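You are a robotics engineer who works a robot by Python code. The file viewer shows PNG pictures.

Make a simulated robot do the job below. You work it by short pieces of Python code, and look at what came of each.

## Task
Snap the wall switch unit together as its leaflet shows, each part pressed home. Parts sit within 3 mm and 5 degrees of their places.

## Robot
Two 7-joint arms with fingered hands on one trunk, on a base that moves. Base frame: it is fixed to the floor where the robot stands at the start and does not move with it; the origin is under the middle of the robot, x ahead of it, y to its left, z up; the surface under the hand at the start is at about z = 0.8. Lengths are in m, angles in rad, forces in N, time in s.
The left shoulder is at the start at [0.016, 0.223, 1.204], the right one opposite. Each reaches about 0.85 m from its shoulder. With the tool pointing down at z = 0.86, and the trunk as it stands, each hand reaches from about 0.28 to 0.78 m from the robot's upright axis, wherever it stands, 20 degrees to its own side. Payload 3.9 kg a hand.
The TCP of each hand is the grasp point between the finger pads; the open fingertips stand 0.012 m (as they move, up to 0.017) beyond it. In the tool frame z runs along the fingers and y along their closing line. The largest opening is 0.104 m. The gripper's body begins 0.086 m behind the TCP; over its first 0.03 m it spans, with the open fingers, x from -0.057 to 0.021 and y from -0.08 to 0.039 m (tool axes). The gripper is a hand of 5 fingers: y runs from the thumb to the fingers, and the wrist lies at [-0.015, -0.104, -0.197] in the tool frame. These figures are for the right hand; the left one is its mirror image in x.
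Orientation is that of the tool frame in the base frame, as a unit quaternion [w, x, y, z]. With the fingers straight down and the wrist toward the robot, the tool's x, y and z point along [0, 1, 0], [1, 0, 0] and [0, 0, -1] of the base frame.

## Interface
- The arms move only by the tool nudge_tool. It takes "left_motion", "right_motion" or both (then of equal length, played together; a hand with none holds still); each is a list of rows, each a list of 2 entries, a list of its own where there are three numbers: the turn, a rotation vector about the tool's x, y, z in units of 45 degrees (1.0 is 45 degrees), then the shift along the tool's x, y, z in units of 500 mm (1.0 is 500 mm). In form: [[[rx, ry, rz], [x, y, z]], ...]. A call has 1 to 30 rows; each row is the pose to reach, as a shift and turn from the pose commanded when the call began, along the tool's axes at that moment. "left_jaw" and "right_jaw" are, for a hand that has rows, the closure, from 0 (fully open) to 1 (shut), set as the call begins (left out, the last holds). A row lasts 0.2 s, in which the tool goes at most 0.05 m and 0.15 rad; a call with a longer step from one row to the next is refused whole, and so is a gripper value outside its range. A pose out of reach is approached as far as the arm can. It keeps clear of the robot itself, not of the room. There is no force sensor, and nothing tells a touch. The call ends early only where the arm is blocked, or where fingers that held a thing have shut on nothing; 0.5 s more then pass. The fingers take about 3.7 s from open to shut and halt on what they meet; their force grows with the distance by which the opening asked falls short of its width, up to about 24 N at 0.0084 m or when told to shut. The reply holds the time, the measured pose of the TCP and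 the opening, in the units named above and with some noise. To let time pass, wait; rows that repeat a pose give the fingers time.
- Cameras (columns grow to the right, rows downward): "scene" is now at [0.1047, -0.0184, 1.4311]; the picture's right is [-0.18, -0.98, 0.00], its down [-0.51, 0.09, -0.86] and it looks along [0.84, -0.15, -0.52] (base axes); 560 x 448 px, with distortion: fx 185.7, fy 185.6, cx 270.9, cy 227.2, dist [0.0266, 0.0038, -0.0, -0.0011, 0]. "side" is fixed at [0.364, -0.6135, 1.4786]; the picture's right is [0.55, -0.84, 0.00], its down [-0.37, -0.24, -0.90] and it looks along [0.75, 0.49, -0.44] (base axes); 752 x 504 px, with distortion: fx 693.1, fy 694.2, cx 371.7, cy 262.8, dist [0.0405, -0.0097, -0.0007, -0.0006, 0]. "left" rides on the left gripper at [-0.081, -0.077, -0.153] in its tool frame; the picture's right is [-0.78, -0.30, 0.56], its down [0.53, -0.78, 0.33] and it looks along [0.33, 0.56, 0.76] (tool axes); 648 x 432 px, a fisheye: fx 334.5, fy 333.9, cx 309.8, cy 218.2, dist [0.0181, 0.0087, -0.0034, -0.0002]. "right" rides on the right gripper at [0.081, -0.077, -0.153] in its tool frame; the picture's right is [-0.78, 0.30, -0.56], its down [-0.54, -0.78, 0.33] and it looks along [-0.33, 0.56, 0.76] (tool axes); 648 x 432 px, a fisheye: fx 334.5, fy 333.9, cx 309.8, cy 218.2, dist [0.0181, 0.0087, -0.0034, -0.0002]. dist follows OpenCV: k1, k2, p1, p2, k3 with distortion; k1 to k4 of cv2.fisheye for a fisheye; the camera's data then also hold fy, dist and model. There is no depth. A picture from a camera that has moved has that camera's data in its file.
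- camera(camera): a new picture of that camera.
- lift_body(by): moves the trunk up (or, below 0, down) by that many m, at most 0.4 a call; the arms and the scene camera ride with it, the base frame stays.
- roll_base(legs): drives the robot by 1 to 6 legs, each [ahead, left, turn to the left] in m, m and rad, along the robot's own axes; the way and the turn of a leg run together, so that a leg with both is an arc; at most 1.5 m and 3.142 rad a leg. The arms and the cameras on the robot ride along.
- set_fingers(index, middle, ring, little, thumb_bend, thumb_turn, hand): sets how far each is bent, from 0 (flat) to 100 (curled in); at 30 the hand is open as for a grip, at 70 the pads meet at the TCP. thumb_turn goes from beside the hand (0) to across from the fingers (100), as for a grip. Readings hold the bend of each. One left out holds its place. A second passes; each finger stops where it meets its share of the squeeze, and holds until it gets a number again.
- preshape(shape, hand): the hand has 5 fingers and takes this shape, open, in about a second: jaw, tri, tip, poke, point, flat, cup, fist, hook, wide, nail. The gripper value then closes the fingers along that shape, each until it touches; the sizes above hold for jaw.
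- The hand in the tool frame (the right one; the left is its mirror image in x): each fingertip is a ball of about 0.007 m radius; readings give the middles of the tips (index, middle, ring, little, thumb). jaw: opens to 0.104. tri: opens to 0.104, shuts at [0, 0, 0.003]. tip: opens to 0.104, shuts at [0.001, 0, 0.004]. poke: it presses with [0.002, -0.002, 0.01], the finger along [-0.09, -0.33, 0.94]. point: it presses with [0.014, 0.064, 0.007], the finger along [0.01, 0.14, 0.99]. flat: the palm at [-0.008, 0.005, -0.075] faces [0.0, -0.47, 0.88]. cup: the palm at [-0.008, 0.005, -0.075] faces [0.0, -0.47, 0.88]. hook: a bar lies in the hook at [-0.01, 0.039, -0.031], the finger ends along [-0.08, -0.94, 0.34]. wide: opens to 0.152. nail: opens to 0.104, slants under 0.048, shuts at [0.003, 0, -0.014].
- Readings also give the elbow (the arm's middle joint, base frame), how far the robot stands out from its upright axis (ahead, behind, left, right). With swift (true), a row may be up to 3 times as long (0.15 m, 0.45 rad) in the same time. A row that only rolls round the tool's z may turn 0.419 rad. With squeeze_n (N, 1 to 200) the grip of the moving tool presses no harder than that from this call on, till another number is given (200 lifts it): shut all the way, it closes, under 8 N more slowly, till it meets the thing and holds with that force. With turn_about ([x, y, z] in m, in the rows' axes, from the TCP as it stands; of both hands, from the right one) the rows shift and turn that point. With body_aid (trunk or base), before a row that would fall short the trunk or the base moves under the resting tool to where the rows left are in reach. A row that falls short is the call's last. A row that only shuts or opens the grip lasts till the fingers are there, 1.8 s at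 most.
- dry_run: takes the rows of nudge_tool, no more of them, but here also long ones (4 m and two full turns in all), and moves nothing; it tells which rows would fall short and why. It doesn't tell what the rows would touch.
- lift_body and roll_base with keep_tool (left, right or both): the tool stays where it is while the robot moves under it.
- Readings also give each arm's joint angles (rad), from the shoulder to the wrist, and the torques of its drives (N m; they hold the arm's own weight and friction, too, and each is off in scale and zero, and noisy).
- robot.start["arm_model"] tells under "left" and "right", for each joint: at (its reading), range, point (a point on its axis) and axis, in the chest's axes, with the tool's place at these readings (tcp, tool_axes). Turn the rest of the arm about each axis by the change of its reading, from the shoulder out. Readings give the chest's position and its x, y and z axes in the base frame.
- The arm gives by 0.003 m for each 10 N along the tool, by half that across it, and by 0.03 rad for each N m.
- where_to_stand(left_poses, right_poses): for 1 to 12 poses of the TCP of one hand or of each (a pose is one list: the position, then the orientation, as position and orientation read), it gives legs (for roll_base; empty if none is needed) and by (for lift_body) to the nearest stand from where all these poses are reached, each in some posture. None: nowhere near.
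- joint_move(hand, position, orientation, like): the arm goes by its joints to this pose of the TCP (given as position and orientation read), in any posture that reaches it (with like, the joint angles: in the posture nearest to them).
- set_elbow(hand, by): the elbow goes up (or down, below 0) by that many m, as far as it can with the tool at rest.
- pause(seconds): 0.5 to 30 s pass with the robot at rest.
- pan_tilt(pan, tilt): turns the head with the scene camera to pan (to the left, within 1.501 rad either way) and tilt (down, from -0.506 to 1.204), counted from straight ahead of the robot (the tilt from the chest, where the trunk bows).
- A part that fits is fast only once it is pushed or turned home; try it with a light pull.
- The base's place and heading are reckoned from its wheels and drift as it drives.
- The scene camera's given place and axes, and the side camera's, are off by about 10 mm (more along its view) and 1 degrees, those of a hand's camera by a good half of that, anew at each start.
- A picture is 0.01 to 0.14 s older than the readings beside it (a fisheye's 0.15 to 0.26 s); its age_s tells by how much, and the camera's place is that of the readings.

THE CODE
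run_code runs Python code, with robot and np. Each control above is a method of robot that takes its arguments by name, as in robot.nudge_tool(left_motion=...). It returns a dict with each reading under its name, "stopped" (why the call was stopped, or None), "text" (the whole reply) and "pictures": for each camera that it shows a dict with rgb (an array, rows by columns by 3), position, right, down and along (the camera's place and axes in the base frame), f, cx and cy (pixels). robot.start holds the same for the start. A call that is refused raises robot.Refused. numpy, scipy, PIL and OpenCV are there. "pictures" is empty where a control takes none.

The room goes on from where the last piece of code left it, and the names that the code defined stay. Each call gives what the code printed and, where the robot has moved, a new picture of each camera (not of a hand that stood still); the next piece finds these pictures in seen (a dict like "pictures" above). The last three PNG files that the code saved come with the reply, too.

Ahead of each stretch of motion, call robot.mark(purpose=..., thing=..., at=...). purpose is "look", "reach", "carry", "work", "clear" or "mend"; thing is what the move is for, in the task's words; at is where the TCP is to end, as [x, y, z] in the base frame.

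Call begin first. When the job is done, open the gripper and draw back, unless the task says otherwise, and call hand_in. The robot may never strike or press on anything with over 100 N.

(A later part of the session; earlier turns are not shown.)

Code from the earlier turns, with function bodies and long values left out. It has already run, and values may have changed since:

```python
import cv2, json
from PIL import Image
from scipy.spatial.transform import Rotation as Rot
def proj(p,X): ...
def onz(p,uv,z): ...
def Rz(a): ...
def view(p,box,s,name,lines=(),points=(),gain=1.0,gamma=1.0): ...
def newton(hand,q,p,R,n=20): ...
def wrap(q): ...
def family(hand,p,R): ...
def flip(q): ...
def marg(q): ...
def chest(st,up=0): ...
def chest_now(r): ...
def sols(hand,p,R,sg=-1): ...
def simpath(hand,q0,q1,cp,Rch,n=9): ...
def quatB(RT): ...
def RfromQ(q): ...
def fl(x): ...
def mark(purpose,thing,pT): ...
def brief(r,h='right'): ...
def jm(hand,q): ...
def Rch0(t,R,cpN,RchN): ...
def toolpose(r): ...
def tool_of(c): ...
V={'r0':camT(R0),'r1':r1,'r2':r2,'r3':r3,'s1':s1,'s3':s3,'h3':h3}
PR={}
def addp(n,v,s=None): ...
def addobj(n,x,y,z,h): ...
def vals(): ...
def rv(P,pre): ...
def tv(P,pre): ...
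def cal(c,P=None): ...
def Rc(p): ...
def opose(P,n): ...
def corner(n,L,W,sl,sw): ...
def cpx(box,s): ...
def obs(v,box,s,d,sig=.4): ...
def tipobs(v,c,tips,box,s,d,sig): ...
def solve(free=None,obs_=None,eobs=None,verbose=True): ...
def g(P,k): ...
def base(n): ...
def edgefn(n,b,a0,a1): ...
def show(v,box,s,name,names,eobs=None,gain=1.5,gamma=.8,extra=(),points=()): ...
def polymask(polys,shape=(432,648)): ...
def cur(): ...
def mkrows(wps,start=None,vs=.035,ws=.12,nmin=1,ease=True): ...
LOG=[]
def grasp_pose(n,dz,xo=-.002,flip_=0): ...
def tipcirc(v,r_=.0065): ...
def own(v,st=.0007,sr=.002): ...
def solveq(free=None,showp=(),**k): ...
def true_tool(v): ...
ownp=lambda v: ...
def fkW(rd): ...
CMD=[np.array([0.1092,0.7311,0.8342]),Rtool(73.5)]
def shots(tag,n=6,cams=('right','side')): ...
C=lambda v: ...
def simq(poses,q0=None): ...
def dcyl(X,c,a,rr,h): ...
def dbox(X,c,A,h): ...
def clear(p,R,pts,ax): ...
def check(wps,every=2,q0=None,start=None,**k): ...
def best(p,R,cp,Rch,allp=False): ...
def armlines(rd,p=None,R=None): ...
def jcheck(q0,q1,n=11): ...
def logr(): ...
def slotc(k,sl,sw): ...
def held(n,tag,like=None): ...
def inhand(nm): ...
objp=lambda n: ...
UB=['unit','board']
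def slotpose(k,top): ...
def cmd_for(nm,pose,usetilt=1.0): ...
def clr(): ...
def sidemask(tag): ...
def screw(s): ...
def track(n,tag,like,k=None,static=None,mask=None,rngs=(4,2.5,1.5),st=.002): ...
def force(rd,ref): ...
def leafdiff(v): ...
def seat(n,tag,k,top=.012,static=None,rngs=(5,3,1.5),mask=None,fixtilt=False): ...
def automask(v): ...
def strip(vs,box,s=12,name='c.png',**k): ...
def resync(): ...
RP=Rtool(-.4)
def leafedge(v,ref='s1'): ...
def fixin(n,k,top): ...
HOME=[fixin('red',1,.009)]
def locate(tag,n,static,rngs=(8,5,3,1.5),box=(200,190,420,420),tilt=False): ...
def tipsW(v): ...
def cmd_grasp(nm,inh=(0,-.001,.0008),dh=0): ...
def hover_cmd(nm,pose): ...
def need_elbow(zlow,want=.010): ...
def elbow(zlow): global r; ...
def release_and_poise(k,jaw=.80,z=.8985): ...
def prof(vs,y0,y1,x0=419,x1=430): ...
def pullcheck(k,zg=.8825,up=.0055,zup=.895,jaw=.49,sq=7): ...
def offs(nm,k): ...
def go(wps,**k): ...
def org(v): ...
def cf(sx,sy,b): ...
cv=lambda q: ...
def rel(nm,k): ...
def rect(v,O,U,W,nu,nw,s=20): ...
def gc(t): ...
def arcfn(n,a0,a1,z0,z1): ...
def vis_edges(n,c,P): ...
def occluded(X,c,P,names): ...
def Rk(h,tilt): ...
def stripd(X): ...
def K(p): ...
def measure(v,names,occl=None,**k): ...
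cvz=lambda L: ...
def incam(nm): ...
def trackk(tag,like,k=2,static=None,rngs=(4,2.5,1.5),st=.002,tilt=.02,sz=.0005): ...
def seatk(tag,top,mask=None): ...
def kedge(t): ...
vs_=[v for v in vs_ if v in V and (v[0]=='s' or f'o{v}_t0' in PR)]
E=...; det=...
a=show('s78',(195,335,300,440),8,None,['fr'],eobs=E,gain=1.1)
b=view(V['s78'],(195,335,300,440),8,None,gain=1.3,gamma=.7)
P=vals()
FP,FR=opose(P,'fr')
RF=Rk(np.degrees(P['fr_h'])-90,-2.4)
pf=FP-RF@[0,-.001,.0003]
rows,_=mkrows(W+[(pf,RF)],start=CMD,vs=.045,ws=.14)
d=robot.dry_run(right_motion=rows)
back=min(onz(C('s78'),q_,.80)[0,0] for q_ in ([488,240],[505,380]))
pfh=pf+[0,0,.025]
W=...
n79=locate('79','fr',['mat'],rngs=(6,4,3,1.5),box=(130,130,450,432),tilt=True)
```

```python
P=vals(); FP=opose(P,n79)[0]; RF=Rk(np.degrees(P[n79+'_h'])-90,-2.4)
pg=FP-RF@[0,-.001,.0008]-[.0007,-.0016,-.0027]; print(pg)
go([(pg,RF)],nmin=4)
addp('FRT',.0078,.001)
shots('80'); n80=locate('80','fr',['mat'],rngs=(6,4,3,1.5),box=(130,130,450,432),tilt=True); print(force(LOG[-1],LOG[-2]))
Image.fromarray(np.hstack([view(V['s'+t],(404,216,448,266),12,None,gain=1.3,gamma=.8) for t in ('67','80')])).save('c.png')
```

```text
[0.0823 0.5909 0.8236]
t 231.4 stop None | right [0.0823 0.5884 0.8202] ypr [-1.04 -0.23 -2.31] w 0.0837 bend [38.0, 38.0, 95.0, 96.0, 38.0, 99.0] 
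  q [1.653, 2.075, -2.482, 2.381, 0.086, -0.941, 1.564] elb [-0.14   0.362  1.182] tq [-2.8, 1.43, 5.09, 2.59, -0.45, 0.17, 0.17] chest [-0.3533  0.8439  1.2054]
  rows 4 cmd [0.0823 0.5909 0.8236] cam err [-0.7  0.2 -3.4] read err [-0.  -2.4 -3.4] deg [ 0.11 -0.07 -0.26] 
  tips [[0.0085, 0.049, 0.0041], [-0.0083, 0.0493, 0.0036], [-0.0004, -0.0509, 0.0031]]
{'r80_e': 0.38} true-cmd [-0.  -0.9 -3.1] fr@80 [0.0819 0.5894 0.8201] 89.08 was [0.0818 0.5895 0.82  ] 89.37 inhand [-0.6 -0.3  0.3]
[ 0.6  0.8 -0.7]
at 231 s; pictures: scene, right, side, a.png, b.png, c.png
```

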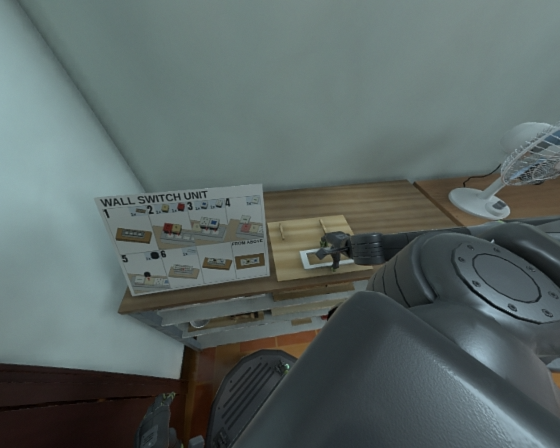

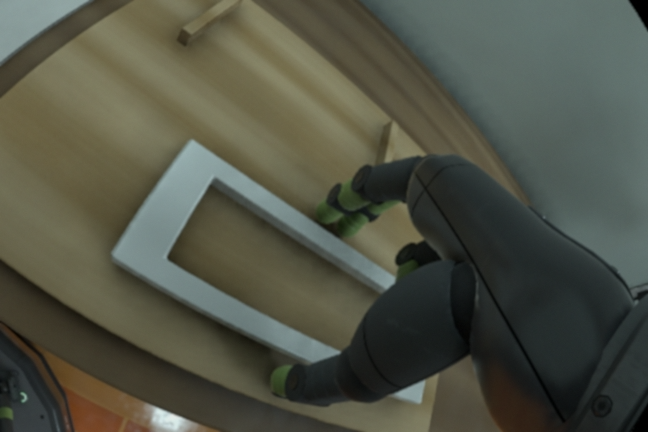

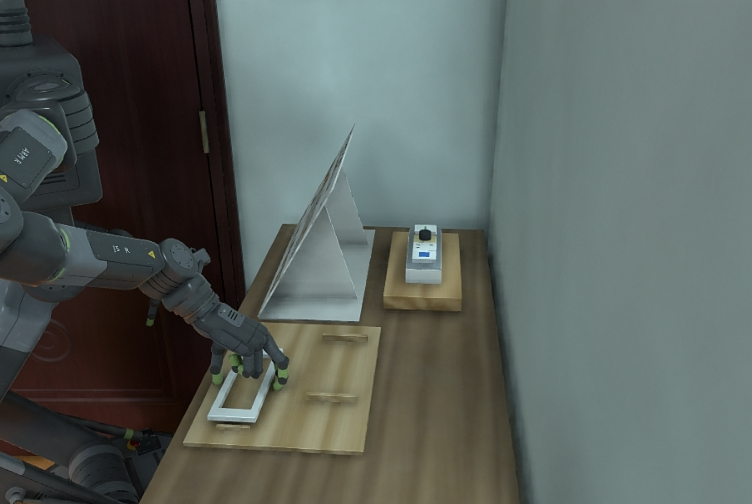

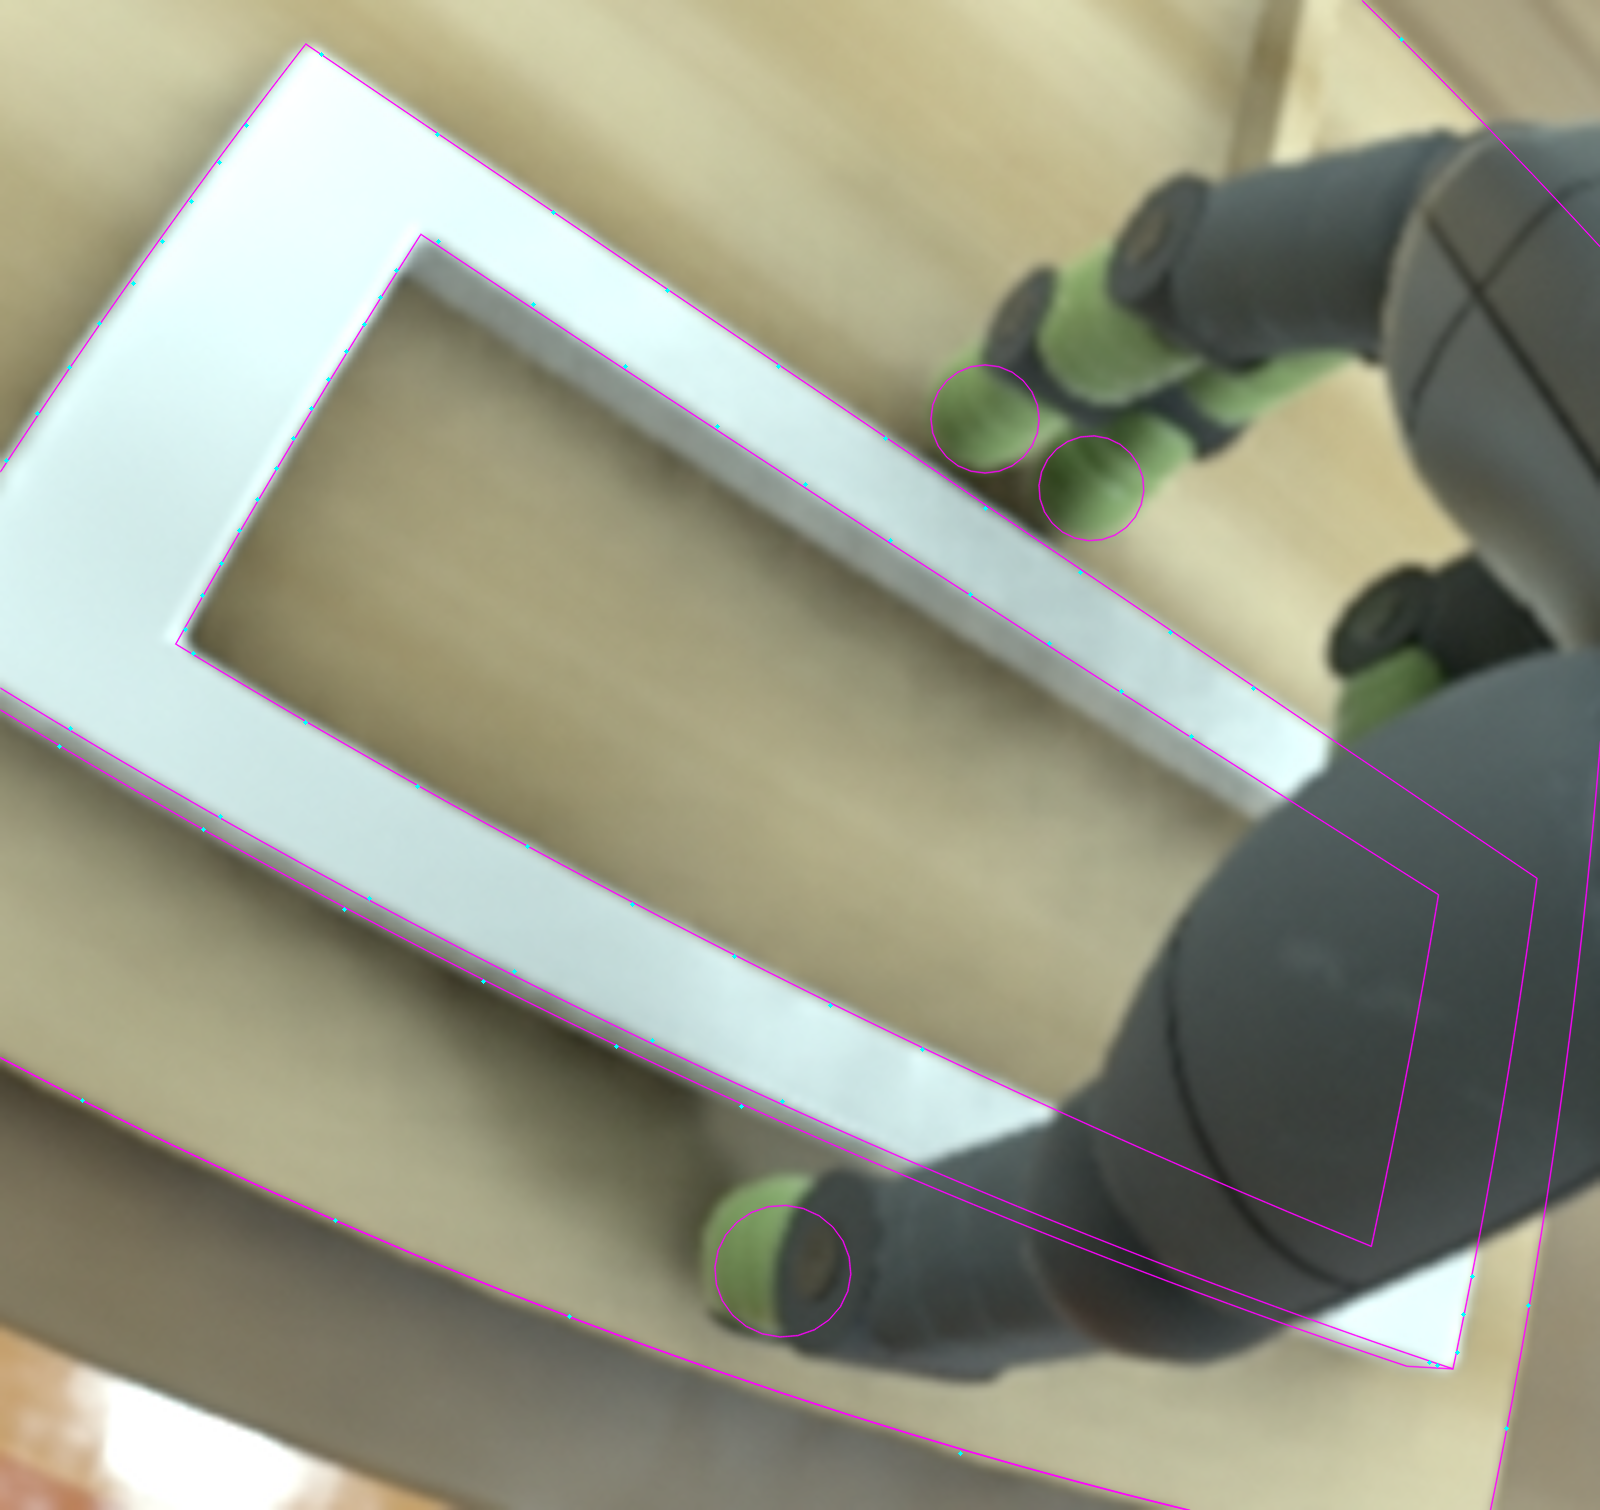

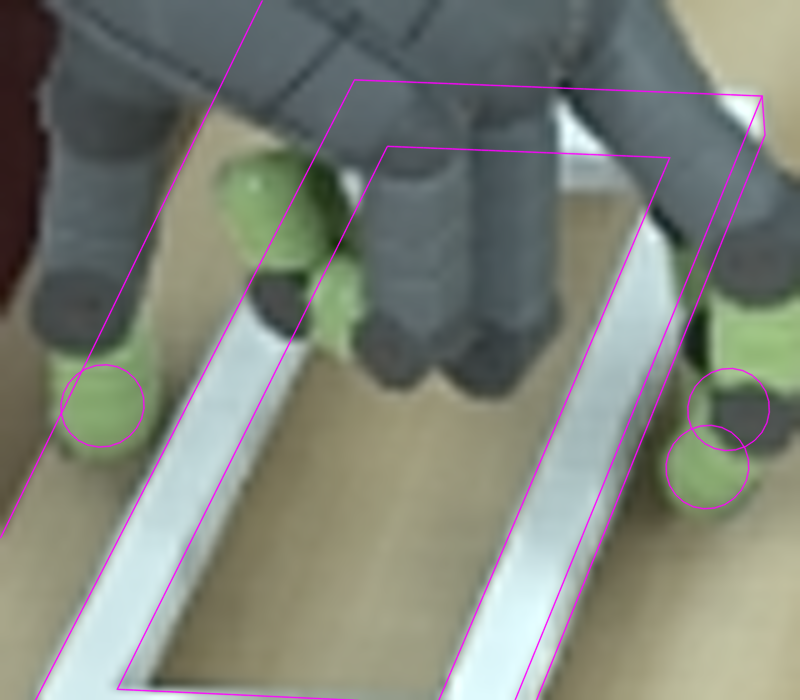

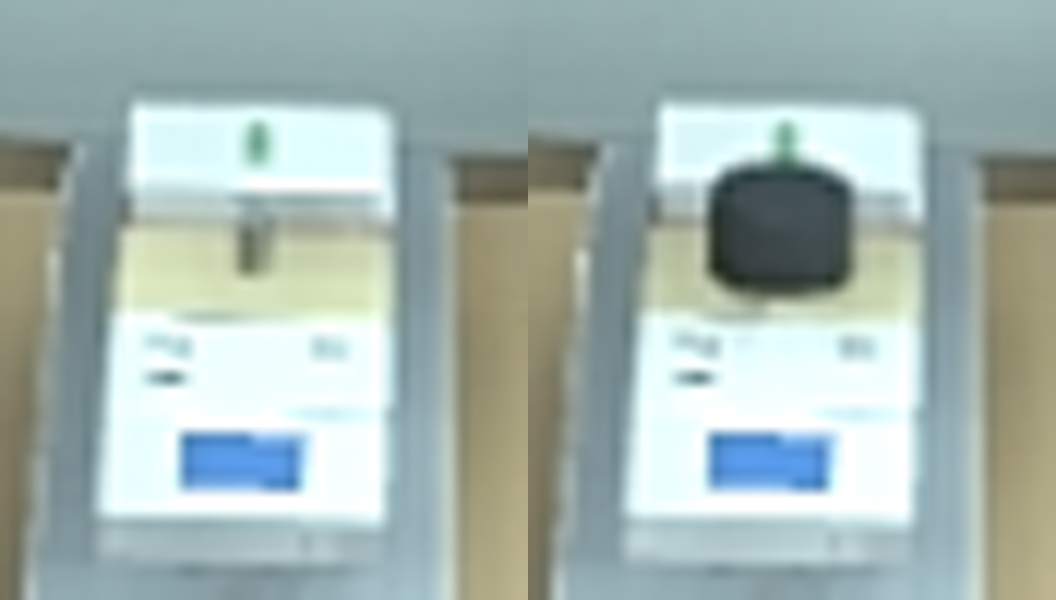

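```python
go([tuple(CMD)],jaw=1.0,sq=10)
shots('81')
def frpose(top):
    P=vals(); p,R=opose(P,'unit'); return p+[0,0,top],Rz(P['unit_h'])
def relf(nm):
    q,Q=opose(vals(),nm); p,R=frpose(0); L=vals()['FIL']/2
    print(nm,'centre',((q-p)*1000).round(2),'far',((q+Q@[L,0,0]-p-R@[L,0,0])*1000).round(2),'near',((q-Q@[L,0,0]-p+R@[L,0,0])*1000).round(2),'ypr',Rot.from_matrix(R.T@Q).as_euler('ZYX',degrees=True).round(2),'inhand',(inhand(nm)[0]*1000).round(2),np.degrees(Rot.from_matrix(inhand(nm)[1]@np.diag([1,-1,-1.])).as_rotvec()).round(2))
def trackf(tag,like,static=None,rngs=(4,2.5,1.5),st=.0012,side=True,start=None):
    v='r'+tag; V[v]['mask']=automask(v); sidemask(tag); static=static or UB+HOME
    c=C('s'+tag); p,R=true_tool(v); hull=proj(c,p+np.array([[x,y,z] for x in(-.05,.02) for y in(-.058,.066) for z in(-.018,-.13)])@R.T)
    m=V['s'+tag]['mask'].astype(np.uint8); cv2.fillConvexPoly(m,cv2.convexHull(hull.astype(np.int32)),1); V['s'+tag]['mask']=m>0
    for i in range(3): PR[f'o{v}_t{i}'][2]=st
    nm=held('fr',tag,like)
    if start is not None: addobj(nm,*start[0],np.degrees(vals()['unit_h'])); addp(nm+'_p',0,.02); addp(nm+'_q',0,.02)
    for rng in rngs:
        E=measure(v,static+[nm],rng=rng)+(measure('s'+tag,[nm],occl=static+[nm],rng=min(rng,2)) if side else []); det,_=solve(objp(nm)+ownp(v),[],E,verbose=False)
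    print({a:round(float(np.sqrt((e**2).mean())),2) for a,e in det.items()},'true-cmd',((true_tool(v)[0]-V[v]['rd']['cmd'][0])*1000).round(1)); relf(nm)
    show(v,(90,110,450,425),4,'a.png',static+[nm],eobs=E,gain=1.6); u=proj(C('s'+tag),opose(vals(),nm)[0])[0].astype(int)
    a=show('s'+tag,(u[0]-35,u[1]-35,u[0]+35,u[1]+45),10,None,static+[nm],eobs=E,gain=1.2); b=view(V['s'+tag],(u[0]-35,u[1]-35,u[0]+35,u[1]+45),10,None,gain=1.1,gamma=.9)
    Image.fromarray(np.hstack([a,b])).save('b.png'); return nm
_occ2=globals().get('_occ2',occluded)
def occluded(X,c,P,names):
    occ=_occ2(X,c,P,[n for n in names if base(n)!='fr'])
    for n in names:
        if base(n)=='fr':
            p,R=opose(P,n); o=(X-p)@R; d=R.T@(c['position']-p)-o; L,Wd,l,w,T=P['FL']/2,P['FW']/2,P['FIL']/2,P['FIW']/2,P['FRT']
            for lo,hi in (([-L,w,-T],[L,Wd,0]),([-L,-Wd,-T],[L,-w,0]),([l,-Wd,-T],[L,Wd,0]),([-L,-Wd,-T],[-l,Wd,0])):
                t1=(np.array(lo)+2e-4-o)/d; t2=(np.array(hi)-2e-4-o)/d; tn=np.minimum(t1,t2).max(1); tf=np.maximum(t1,t2).min(1); occ|=(tn<tf)&(tf>0)
    return occ
n81=trackf('81',n80,['mat'])
a,A=inhand(n81); pp,RR=frpose(.046); Rh=RR@A.T; ph=pp-Rh@a-[0,.0008,-.0033]; print(ph,np.degrees(Rot.from_matrix(RP.T@Rh).as_rotvec()))
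W=[(CMD[0]+[0,.001,.028],RF),([.15,.595,.875],RF),([.29,.61,.905],RP),([.368,.69,.935],RP),([.374,.85,.945],Rh),(ph+[.008,-.02,.028],Rh),(ph,Rh)]
check(W,every=2,vs=.04,ws=.14)
```

```text
t 233.0 stop None | right [0.0826 0.5886 0.8203] ypr [-0.82 -0.24 -2.31] w 0.0656 bend [44.0, 44.0, 99.0, 100.0, 46.0, 100.0] 
  q [1.653, 2.075, -2.482, 2.381, 0.087, -0.941, 1.562] elb [-0.14   0.362  1.182] tq [-3.39, 2.08, 5.25, 2.87, -0.51, 0.24, 0.18] chest [-0.3533  0.8439  1.2053]
  rows 1 cmd [0.0823 0.5909 0.8236] cam err [-0.3  0.5 -3.3] read err [ 0.3 -2.3 -3.3] deg [ 0.12 -0.07 -0.23] 
  tips [[0.0074, 0.0407, 0.0039], [-0.0086, 0.0419, 0.0037], [0.0002, -0.041, 0.0029]]
{'r81_e': 0.36, 's81_e': 0.25} true-cmd [-0.2 -0.9 -3.1]
fr@81 centre [-274.55 -412.91  -45.46] far [-274.38 -412.98  -48.81] near [-274.71 -412.84  -42.11] ypr [-0.12  2.5  -0.57] inhand [-0.14  0.97 -0.24] [-0.52 -0.14 -0.35]
[0.3566 1.0021 0.9152] [0.5204 0.1427 0.4862]
0 [0.082 0.592 0.845] -1 [ 1.59  2.1  -2.35  2.44  0.19 -0.97  1.5 ] m 0.08 elb [-0.16  0.36  1.19] (np.float64(0.156), 'cam') True
2 [0.148 0.595 0.875] -1 [ 1.58  1.99 -2.11  2.32  0.47 -0.97  1.37] m 0.19 elb [-0.12  0.36  1.2 ] (np.float64(0.125), 'cam') True
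4 [0.225 0.6   0.891] -1 [ 1.61  1.84 -2.    2.1   0.69 -0.92  1.23] m 0.41 elb [-0.07  0.38  1.19] (np.float64(0.096), 'cam') True
6 [0.3   0.614 0.908] 0 [ 1.65  1.67 -1.94  1.85  0.88 -0.89  1.1 ] m 0.62 elb [-0.02  0.41  1.2 ] (np.float64(0.082), 'cam') True
8 [0.357 0.663 0.929] 0 [ 1.68  1.45 -1.92  1.66  0.98 -0.93  1.08] m 0.65 elb [0.04 0.45 1.2 ] (np.float64(0.071), 'cam') True
10 [0.371 0.738 0.94 ] -1 [ 1.68  1.26 -1.9   1.6   0.98 -1.01  1.2 ] m 0.67 elb [0.08 0.5  1.21] (np.float64(0.069), 'cam') True
12 [0.373 0.816 0.945] -1 [ 1.67  1.06 -1.88  1.52  0.99 -1.08  1.3 ] m 0.68 elb [0.11 0.56 1.21] (np.float64(0.063), 'wrist') True
14 [0.373 0.895 0.945] -1 [ 1.65  0.85 -1.87  1.39  1.01 -1.13  1.37] m 0.7 elb [0.13 0.62 1.21] (np.float64(0.057), 'fore') True
16 [0.366 0.973 0.944] -1 [ 1.62  0.63 -1.85  1.22  1.04 -1.16  1.41] m 0.72 elb [0.13 0.69 1.21] (np.float64(0.05), 'elb') True
18 [0.357 1.002 0.915] -1 [ 1.57  0.54 -1.86  1.15  1.02 -1.14  1.46] m 0.71 elb [0.13 0.72 1.19] (np.float64(0.029), 'elb') True
at 233 s; pictures: scene, right, side, a.png, b.png
```

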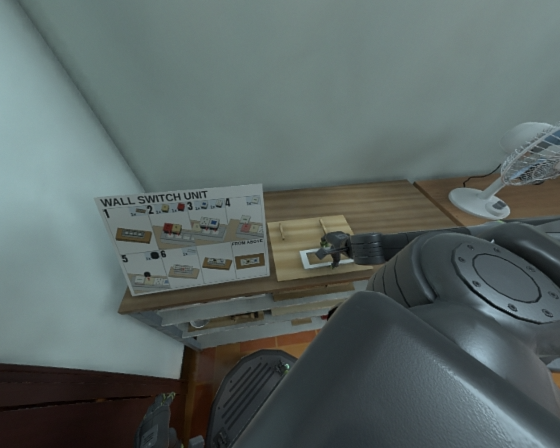

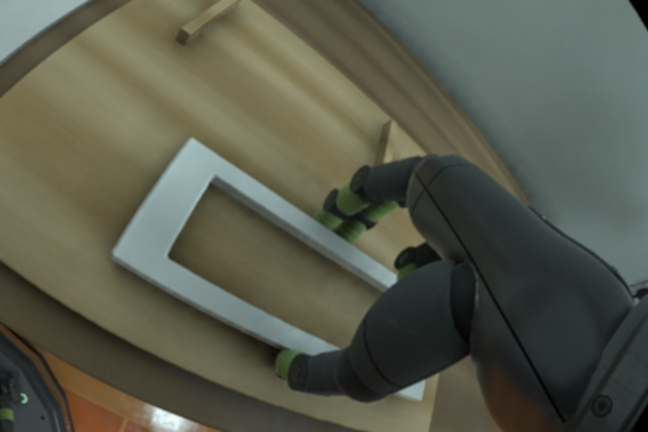

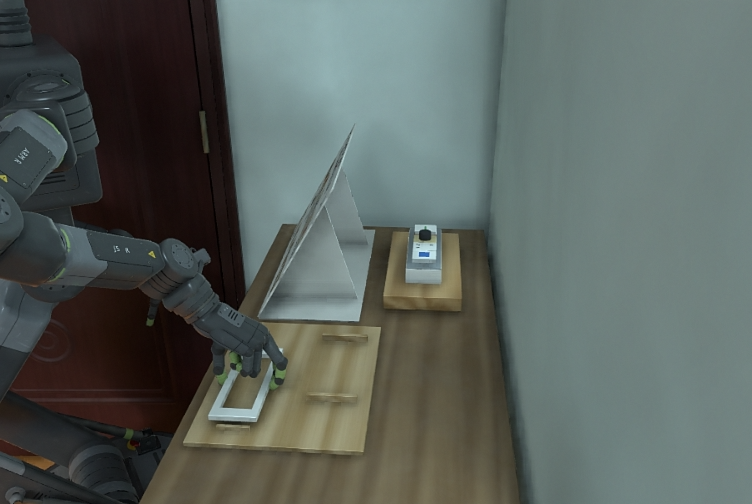

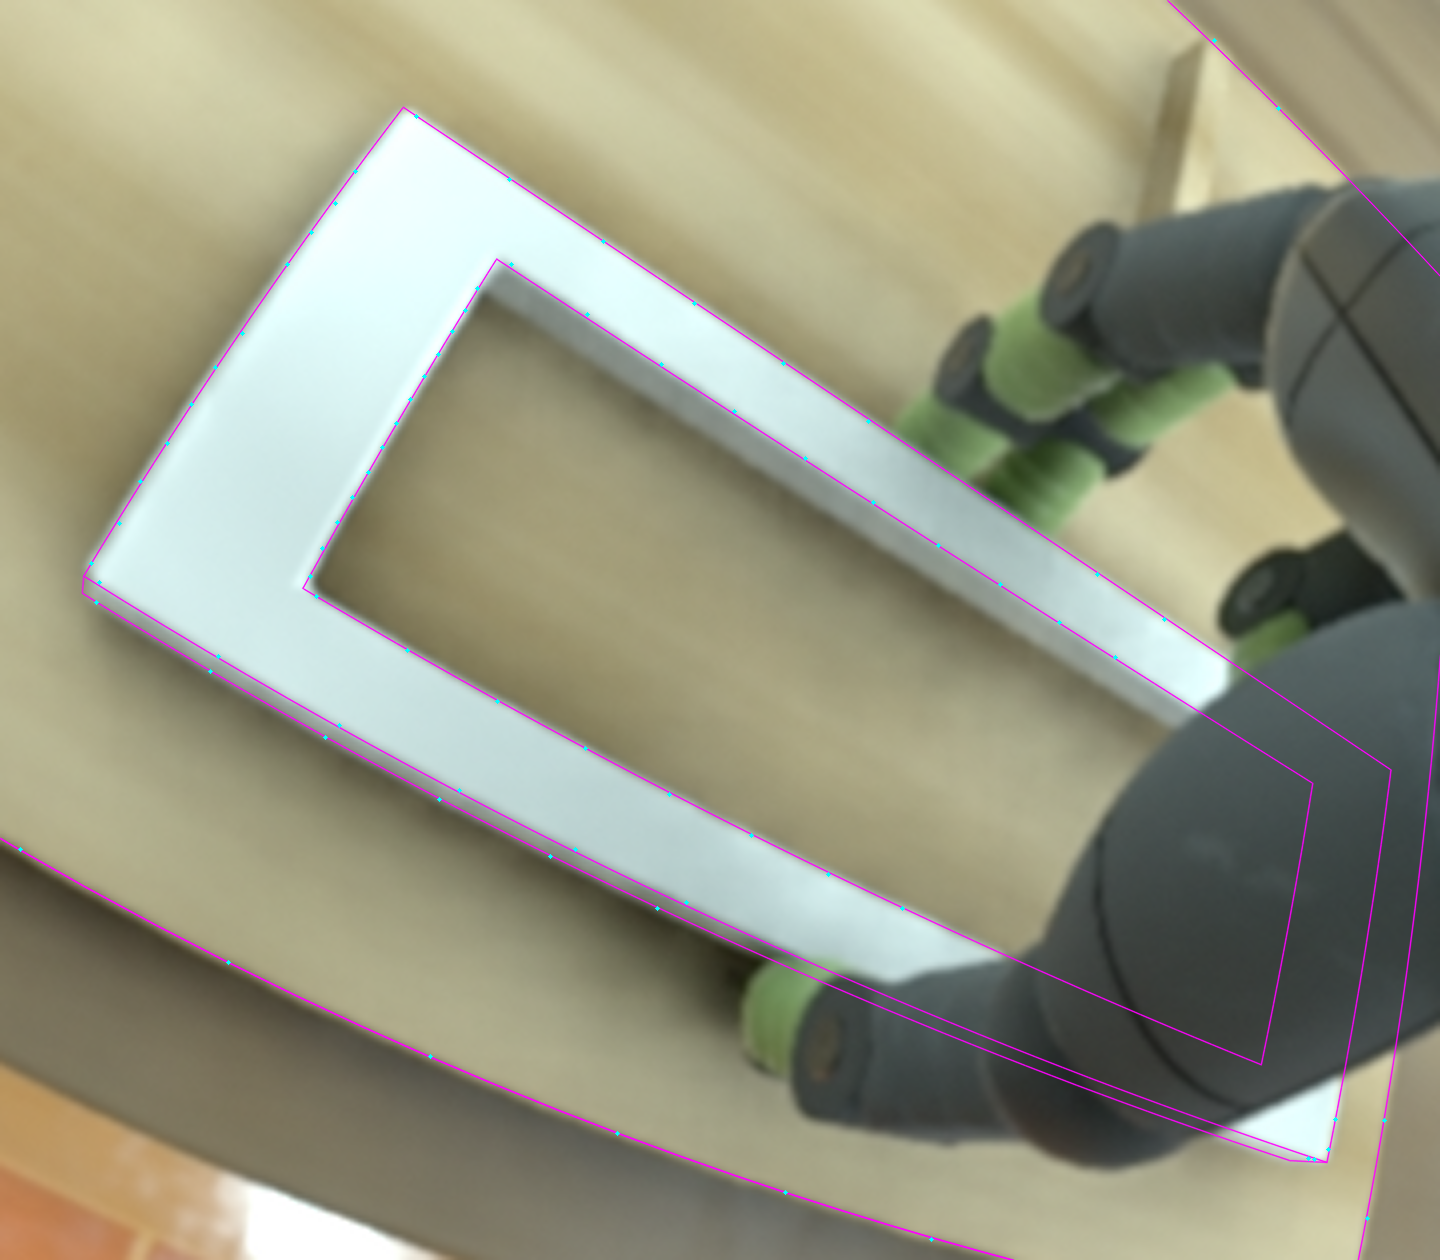

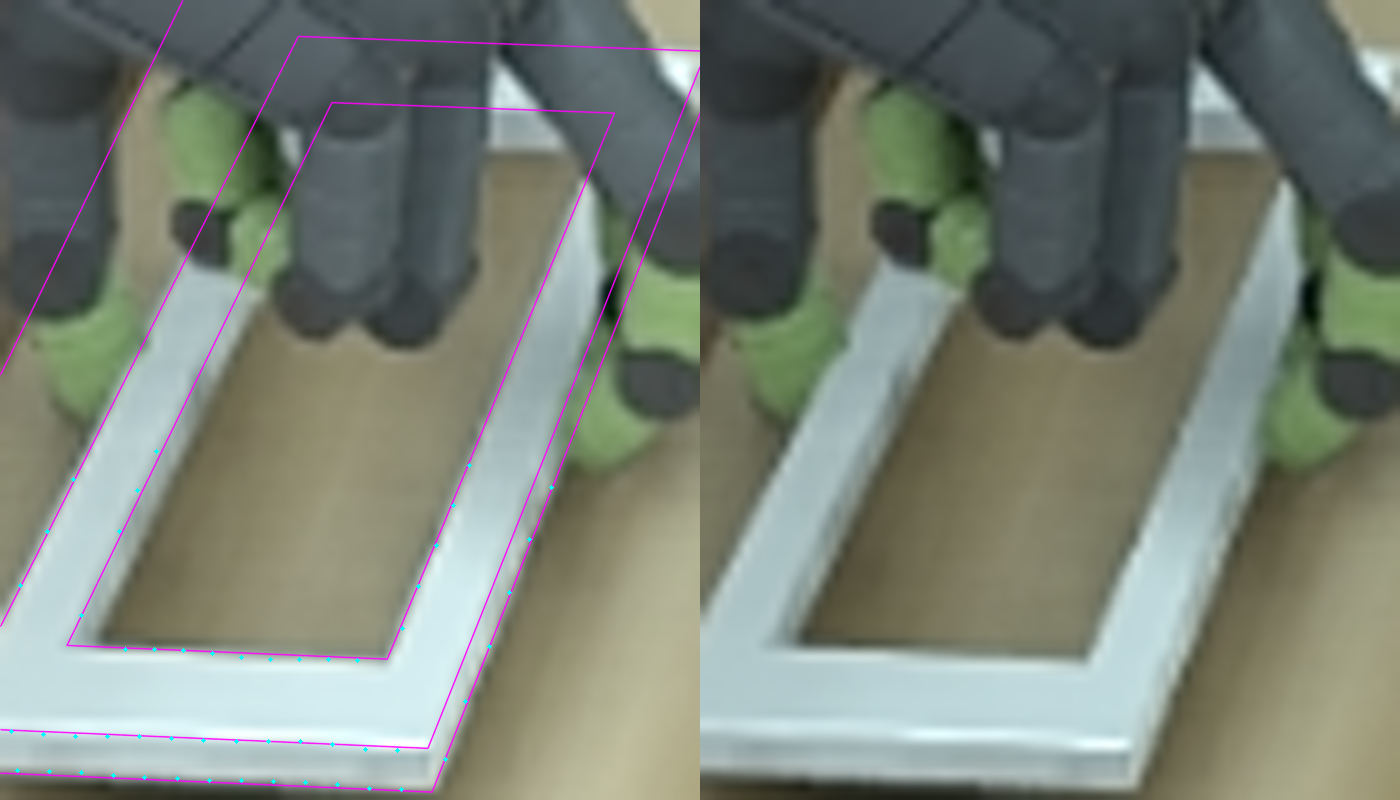

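```python
mark('carry','cover frame',ph-[0,0,.036])
W1=[(CMD[0]+[0,.001,.028],RF),([.15,.595,.875],RF),([.29,.61,.905],RP),([.362,.68,.93],RP),([.37,.76,.938],Rh)]
go(W1,vs=.04,ws=.14)
shots('82'); n82=trackf('82',n81,UB+HOME,rngs=(6,4,2.5,1.5))
view(V['s82'],(180,250,480,460),5,'c.png',gain=1.1,gamma=.9)
```

```text
t 236.0 stop None | right [0.3712 0.758  0.9348] ypr [-0.82  0.11  0.03] w 0.0667 bend [44.0, 44.0, 100.0, 100.0, 45.0, 99.0] 
  q [1.607, 1.223, -1.82, 1.595, 0.949, -1.044, 1.234] elb [0.086 0.512 1.204] tq [10.47, 2.56, 8.43, -0.56, -0.53, 0.64, 0.18] chest [-0.3518  0.8449  1.2069]
  rows 13 cmd [0.37  0.76  0.938] cam err [ 0.7 -1.6 -3.7] read err [ 1.2 -2.  -3.2] deg [-0.1  -0.32 -0.04] 
  tips [[0.0095, 0.041, 0.0046], [-0.0086, 0.0405, 0.0041], [0.0002, -0.041, 0.0029]]
{'r82_e': 0.37, 's82_e': 0.34} true-cmd [ 1.5 -5.2 -1.1]
fr@82 centre [  14.58 -248.1    71.  ] far [  14.66 -248.1    71.62] near [  14.51 -248.1    70.38] ypr [-0.06 -0.46  0.25] inhand [-0.09  0.67 -0.24] [-0.    0.98 -0.42]
at 236 s; pictures: scene, right, side, a.png, b.png, c.png
```

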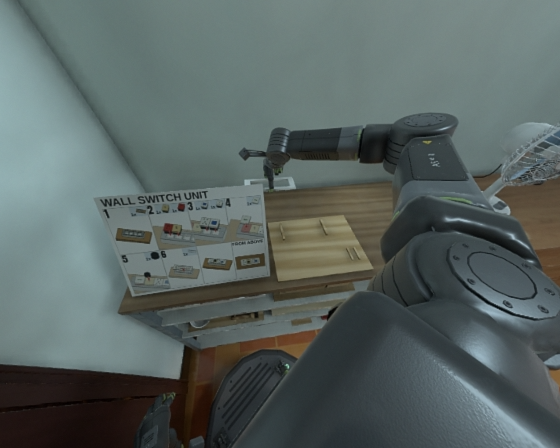

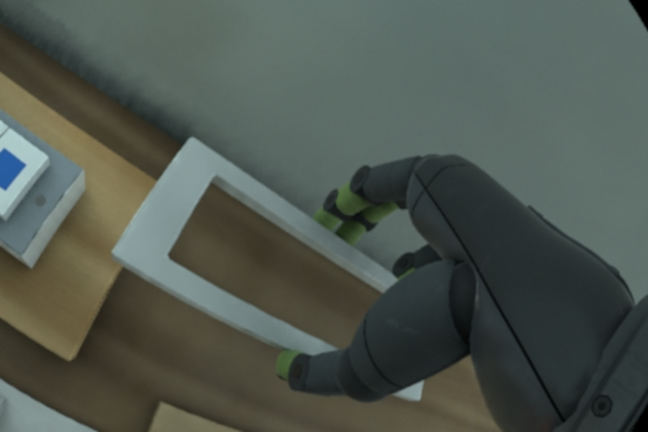

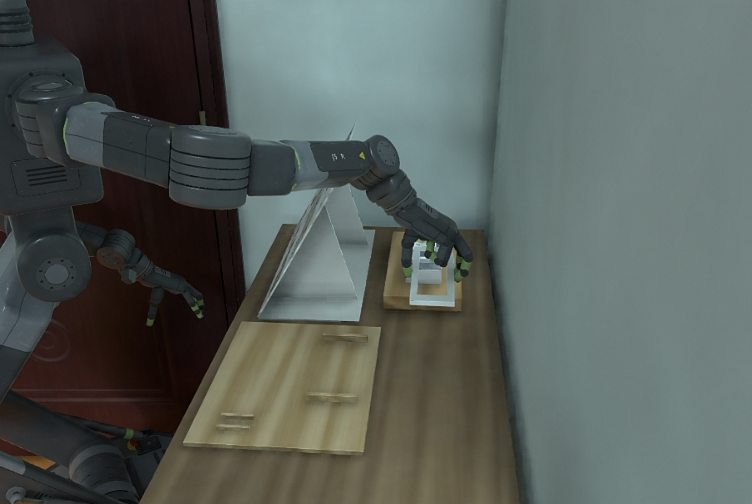

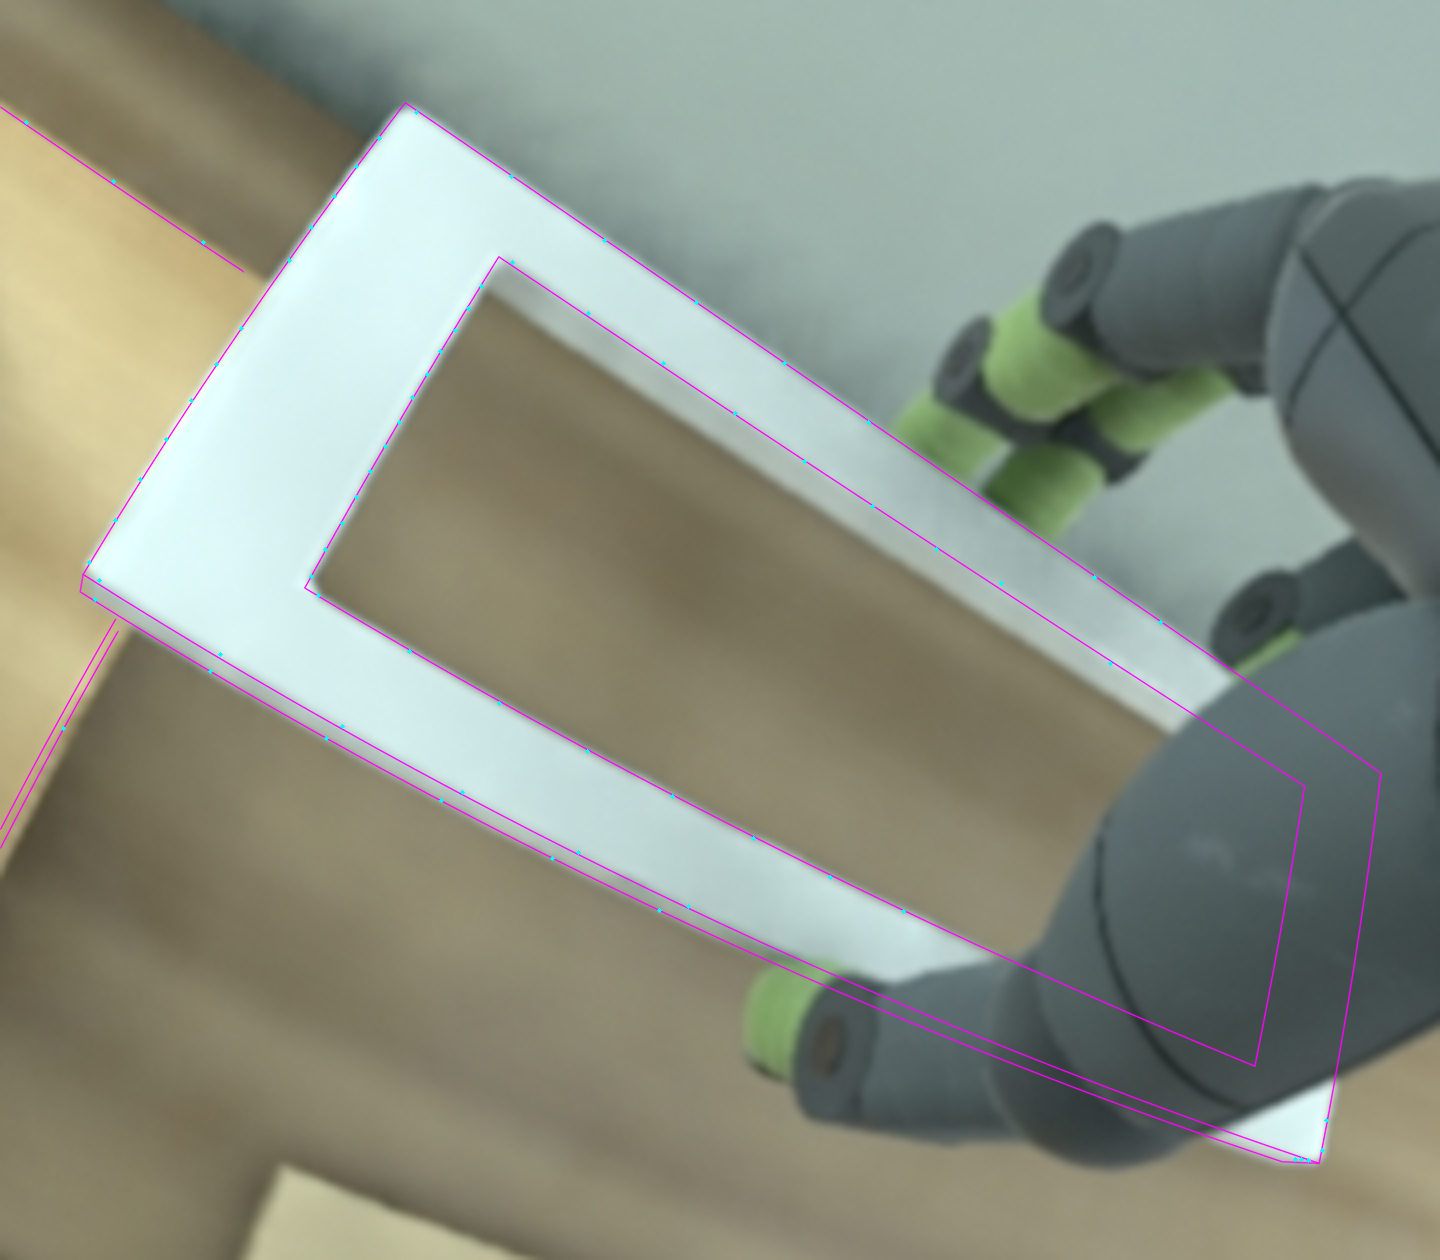

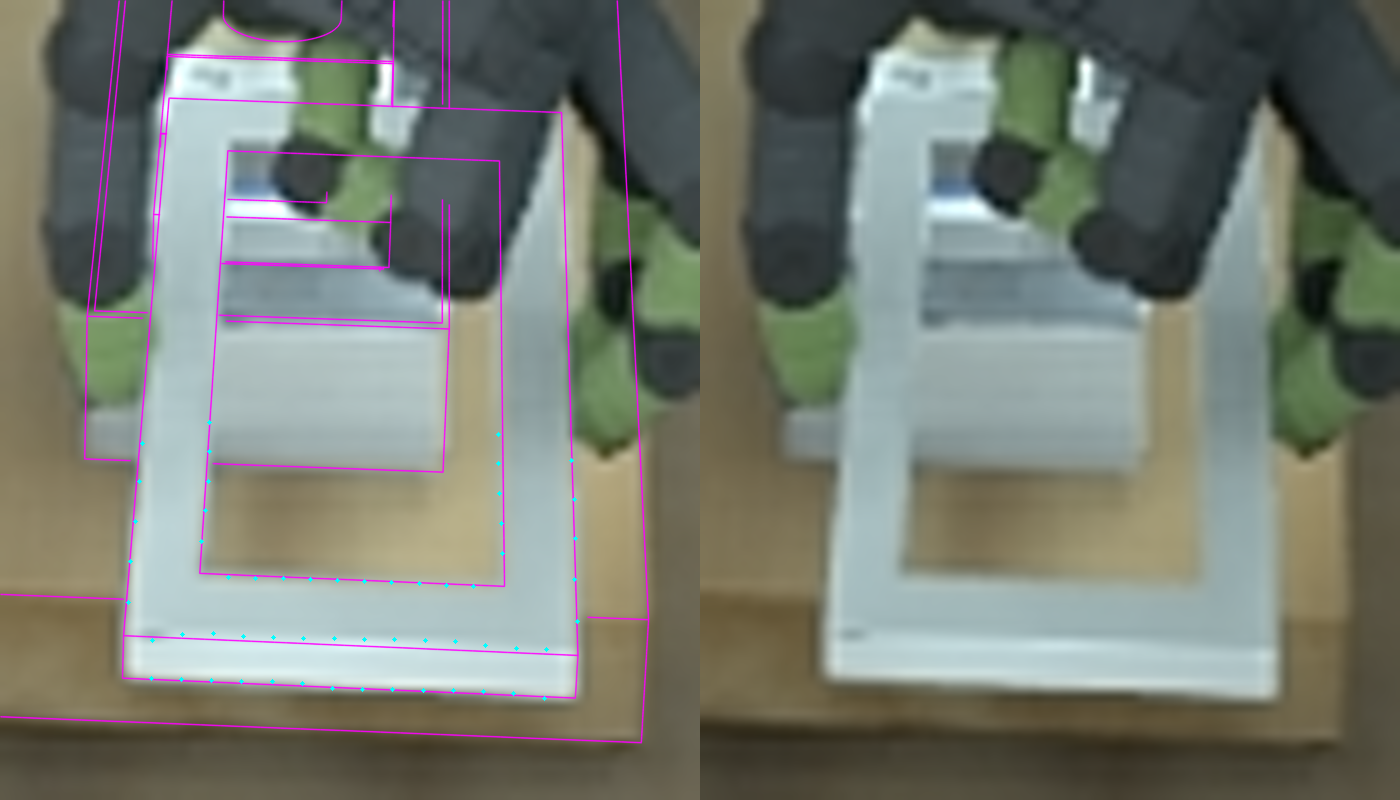

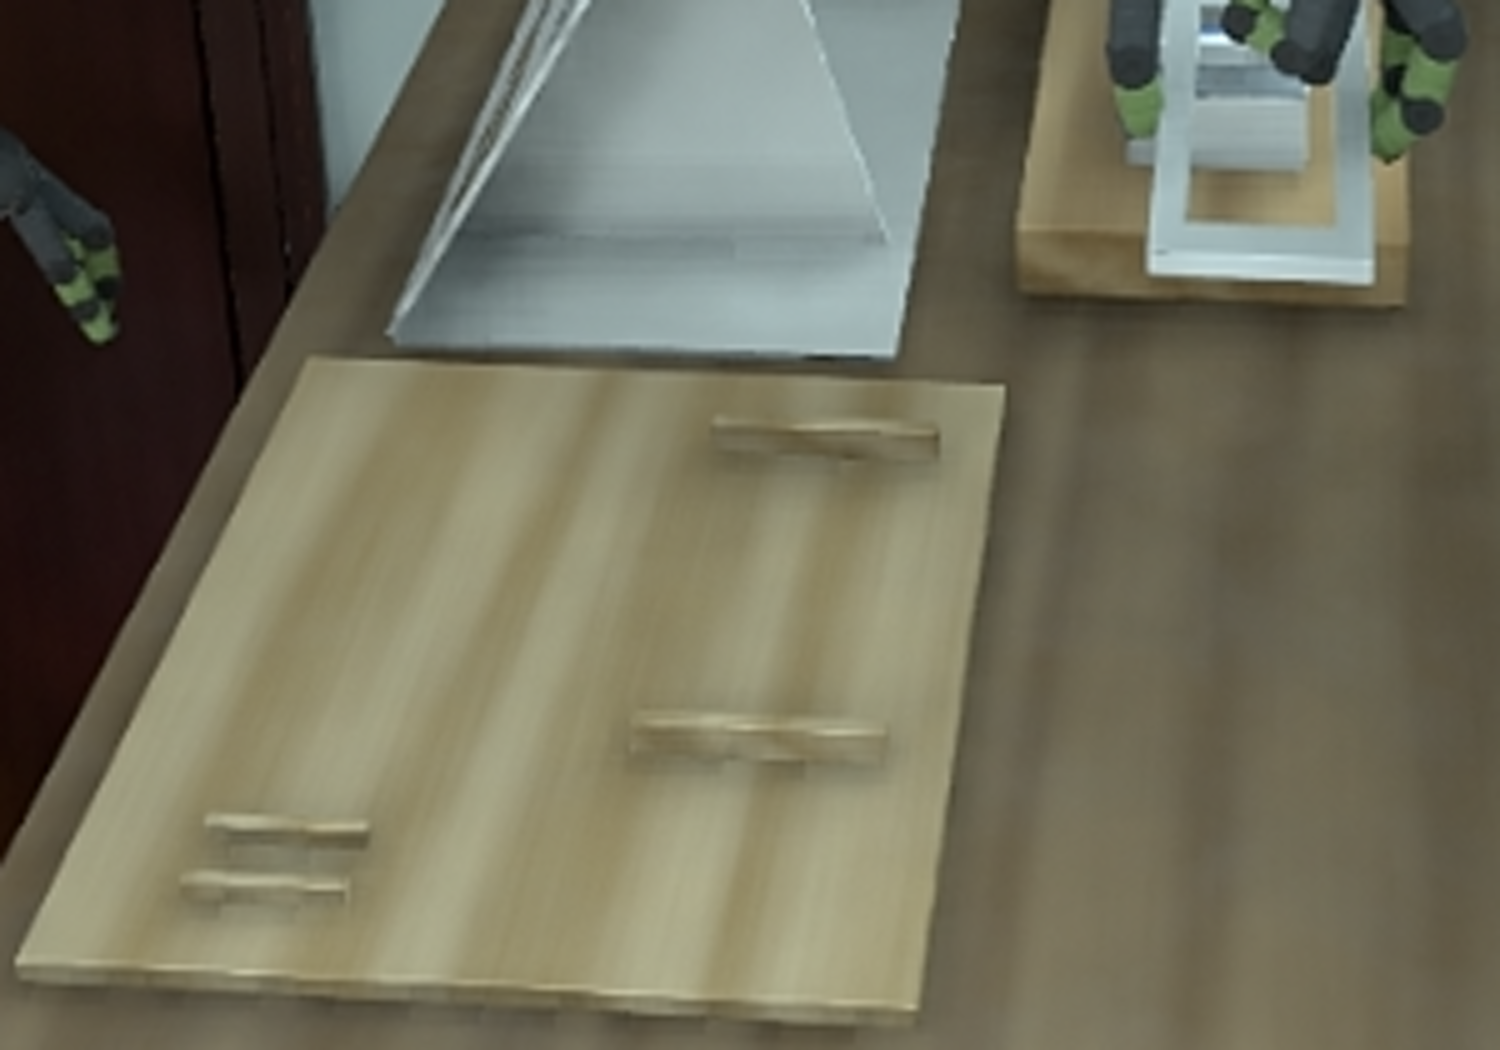

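```python
a,A=inhand(n82); pp,RR=frpose(.036); Rh=Rot.from_matrix([Rh,RR@A.T]).mean().as_matrix(); ph=pp-Rh@a-[.0003,.0005,-.0033]; print(ph)
W2=[([.372,.85,.945],Rh),(ph+[.006,-.018,.032],Rh),(ph,Rh)]
check(W2,every=3,vs=.04)
go(W2,vs=.04)
print(clr()); elbow(.876)
shots('83'); n83=trackf('83',n82,UB+HOME,rngs=(5,4,2.5,1.5))
```

```text
[0.3566 1.0024 0.9052]
0 [0.371 0.781 0.941] -1 [ 1.61  1.16 -1.81  1.57  0.96 -1.08  1.26] m 0.75 elb [0.1  0.53 1.2 ] (np.float64(0.068), 'j7') True
3 [0.371 0.899 0.944] -1 [ 1.6   0.84 -1.79  1.4   0.97 -1.17  1.37] m 0.77 elb [0.13 0.62 1.2 ] (np.float64(0.054), 'fore') True
6 [0.359 0.997 0.92 ] -1 [ 1.54  0.56 -1.79  1.17  0.97 -1.18  1.43] m 0.78 elb [0.13 0.72 1.19] (np.float64(0.028), 'elb') True
7 [0.357 1.002 0.905] -1 [ 1.51  0.54 -1.79  1.14  0.96 -1.16  1.45] m 0.77 elb [0.13 0.72 1.18] (np.float64(0.017), 'elb') True
t 238.7 stop None | right [0.3565 1.0008 0.9014] ypr [-0.82  0.17 -0.19] w 0.0667 bend [44.0, 44.0, 100.0, 100.0, 45.0, 99.0] 
  q [1.513, 0.56, -1.792, 1.173, 0.946, -1.159, 1.464] elb [0.134 0.722 1.179] tq [18.25, 3.12, 7.0, -0.66, -0.59, 0.36, 0.2] chest [-0.3504  0.846   1.2057]
  rows 8 cmd [0.3566 1.0024 0.9052] cam err [ 0.2 -1.4 -4.1] read err [-0.1 -1.6 -3.8] deg [ 0.19 -0.08  0.11] 
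  tips [[0.0095, 0.041, 0.0046], [-0.0086, 0.0405, 0.0041], [0.0002, -0.041, 0.0029]]
(np.float64(0.014), 'elb')
clearance at low pose now -0.002 raise by 0.028
t 239.7 stop None | right [0.3563 1.0011 0.9012] ypr [-0.82  0.17 -0.19] w 0.0667 bend [44.0, 44.0, 100.0, 100.0, 45.0, 99.0] 
  q [1.655, 0.511, -2.075, 1.171, 1.112, -1.038, 1.546] elb [0.133 0.735 1.216] tq [17.87, 2.31, 6.82, -2.16, -0.61, 0.22, 0.13] chest [-0.3505  0.8462  1.2058]
clearance at low pose now 0.012 raise by -0.008
{'r83_e': 0.49, 's83_e': 0.38} true-cmd [-0.8 -0.2 -3.2]
fr@83 centre [-1.13 -1.05 36.41] far [-1.46 -1.07 37.98] near [-0.8  -1.04 34.84] ypr [ 0.25 -1.17  0.4 ] inhand [-0.43  0.68 -0.52] [ 0.31  1.23 -0.62]
at 240 s; pictures: scene, right, side, a.png, b.png
```

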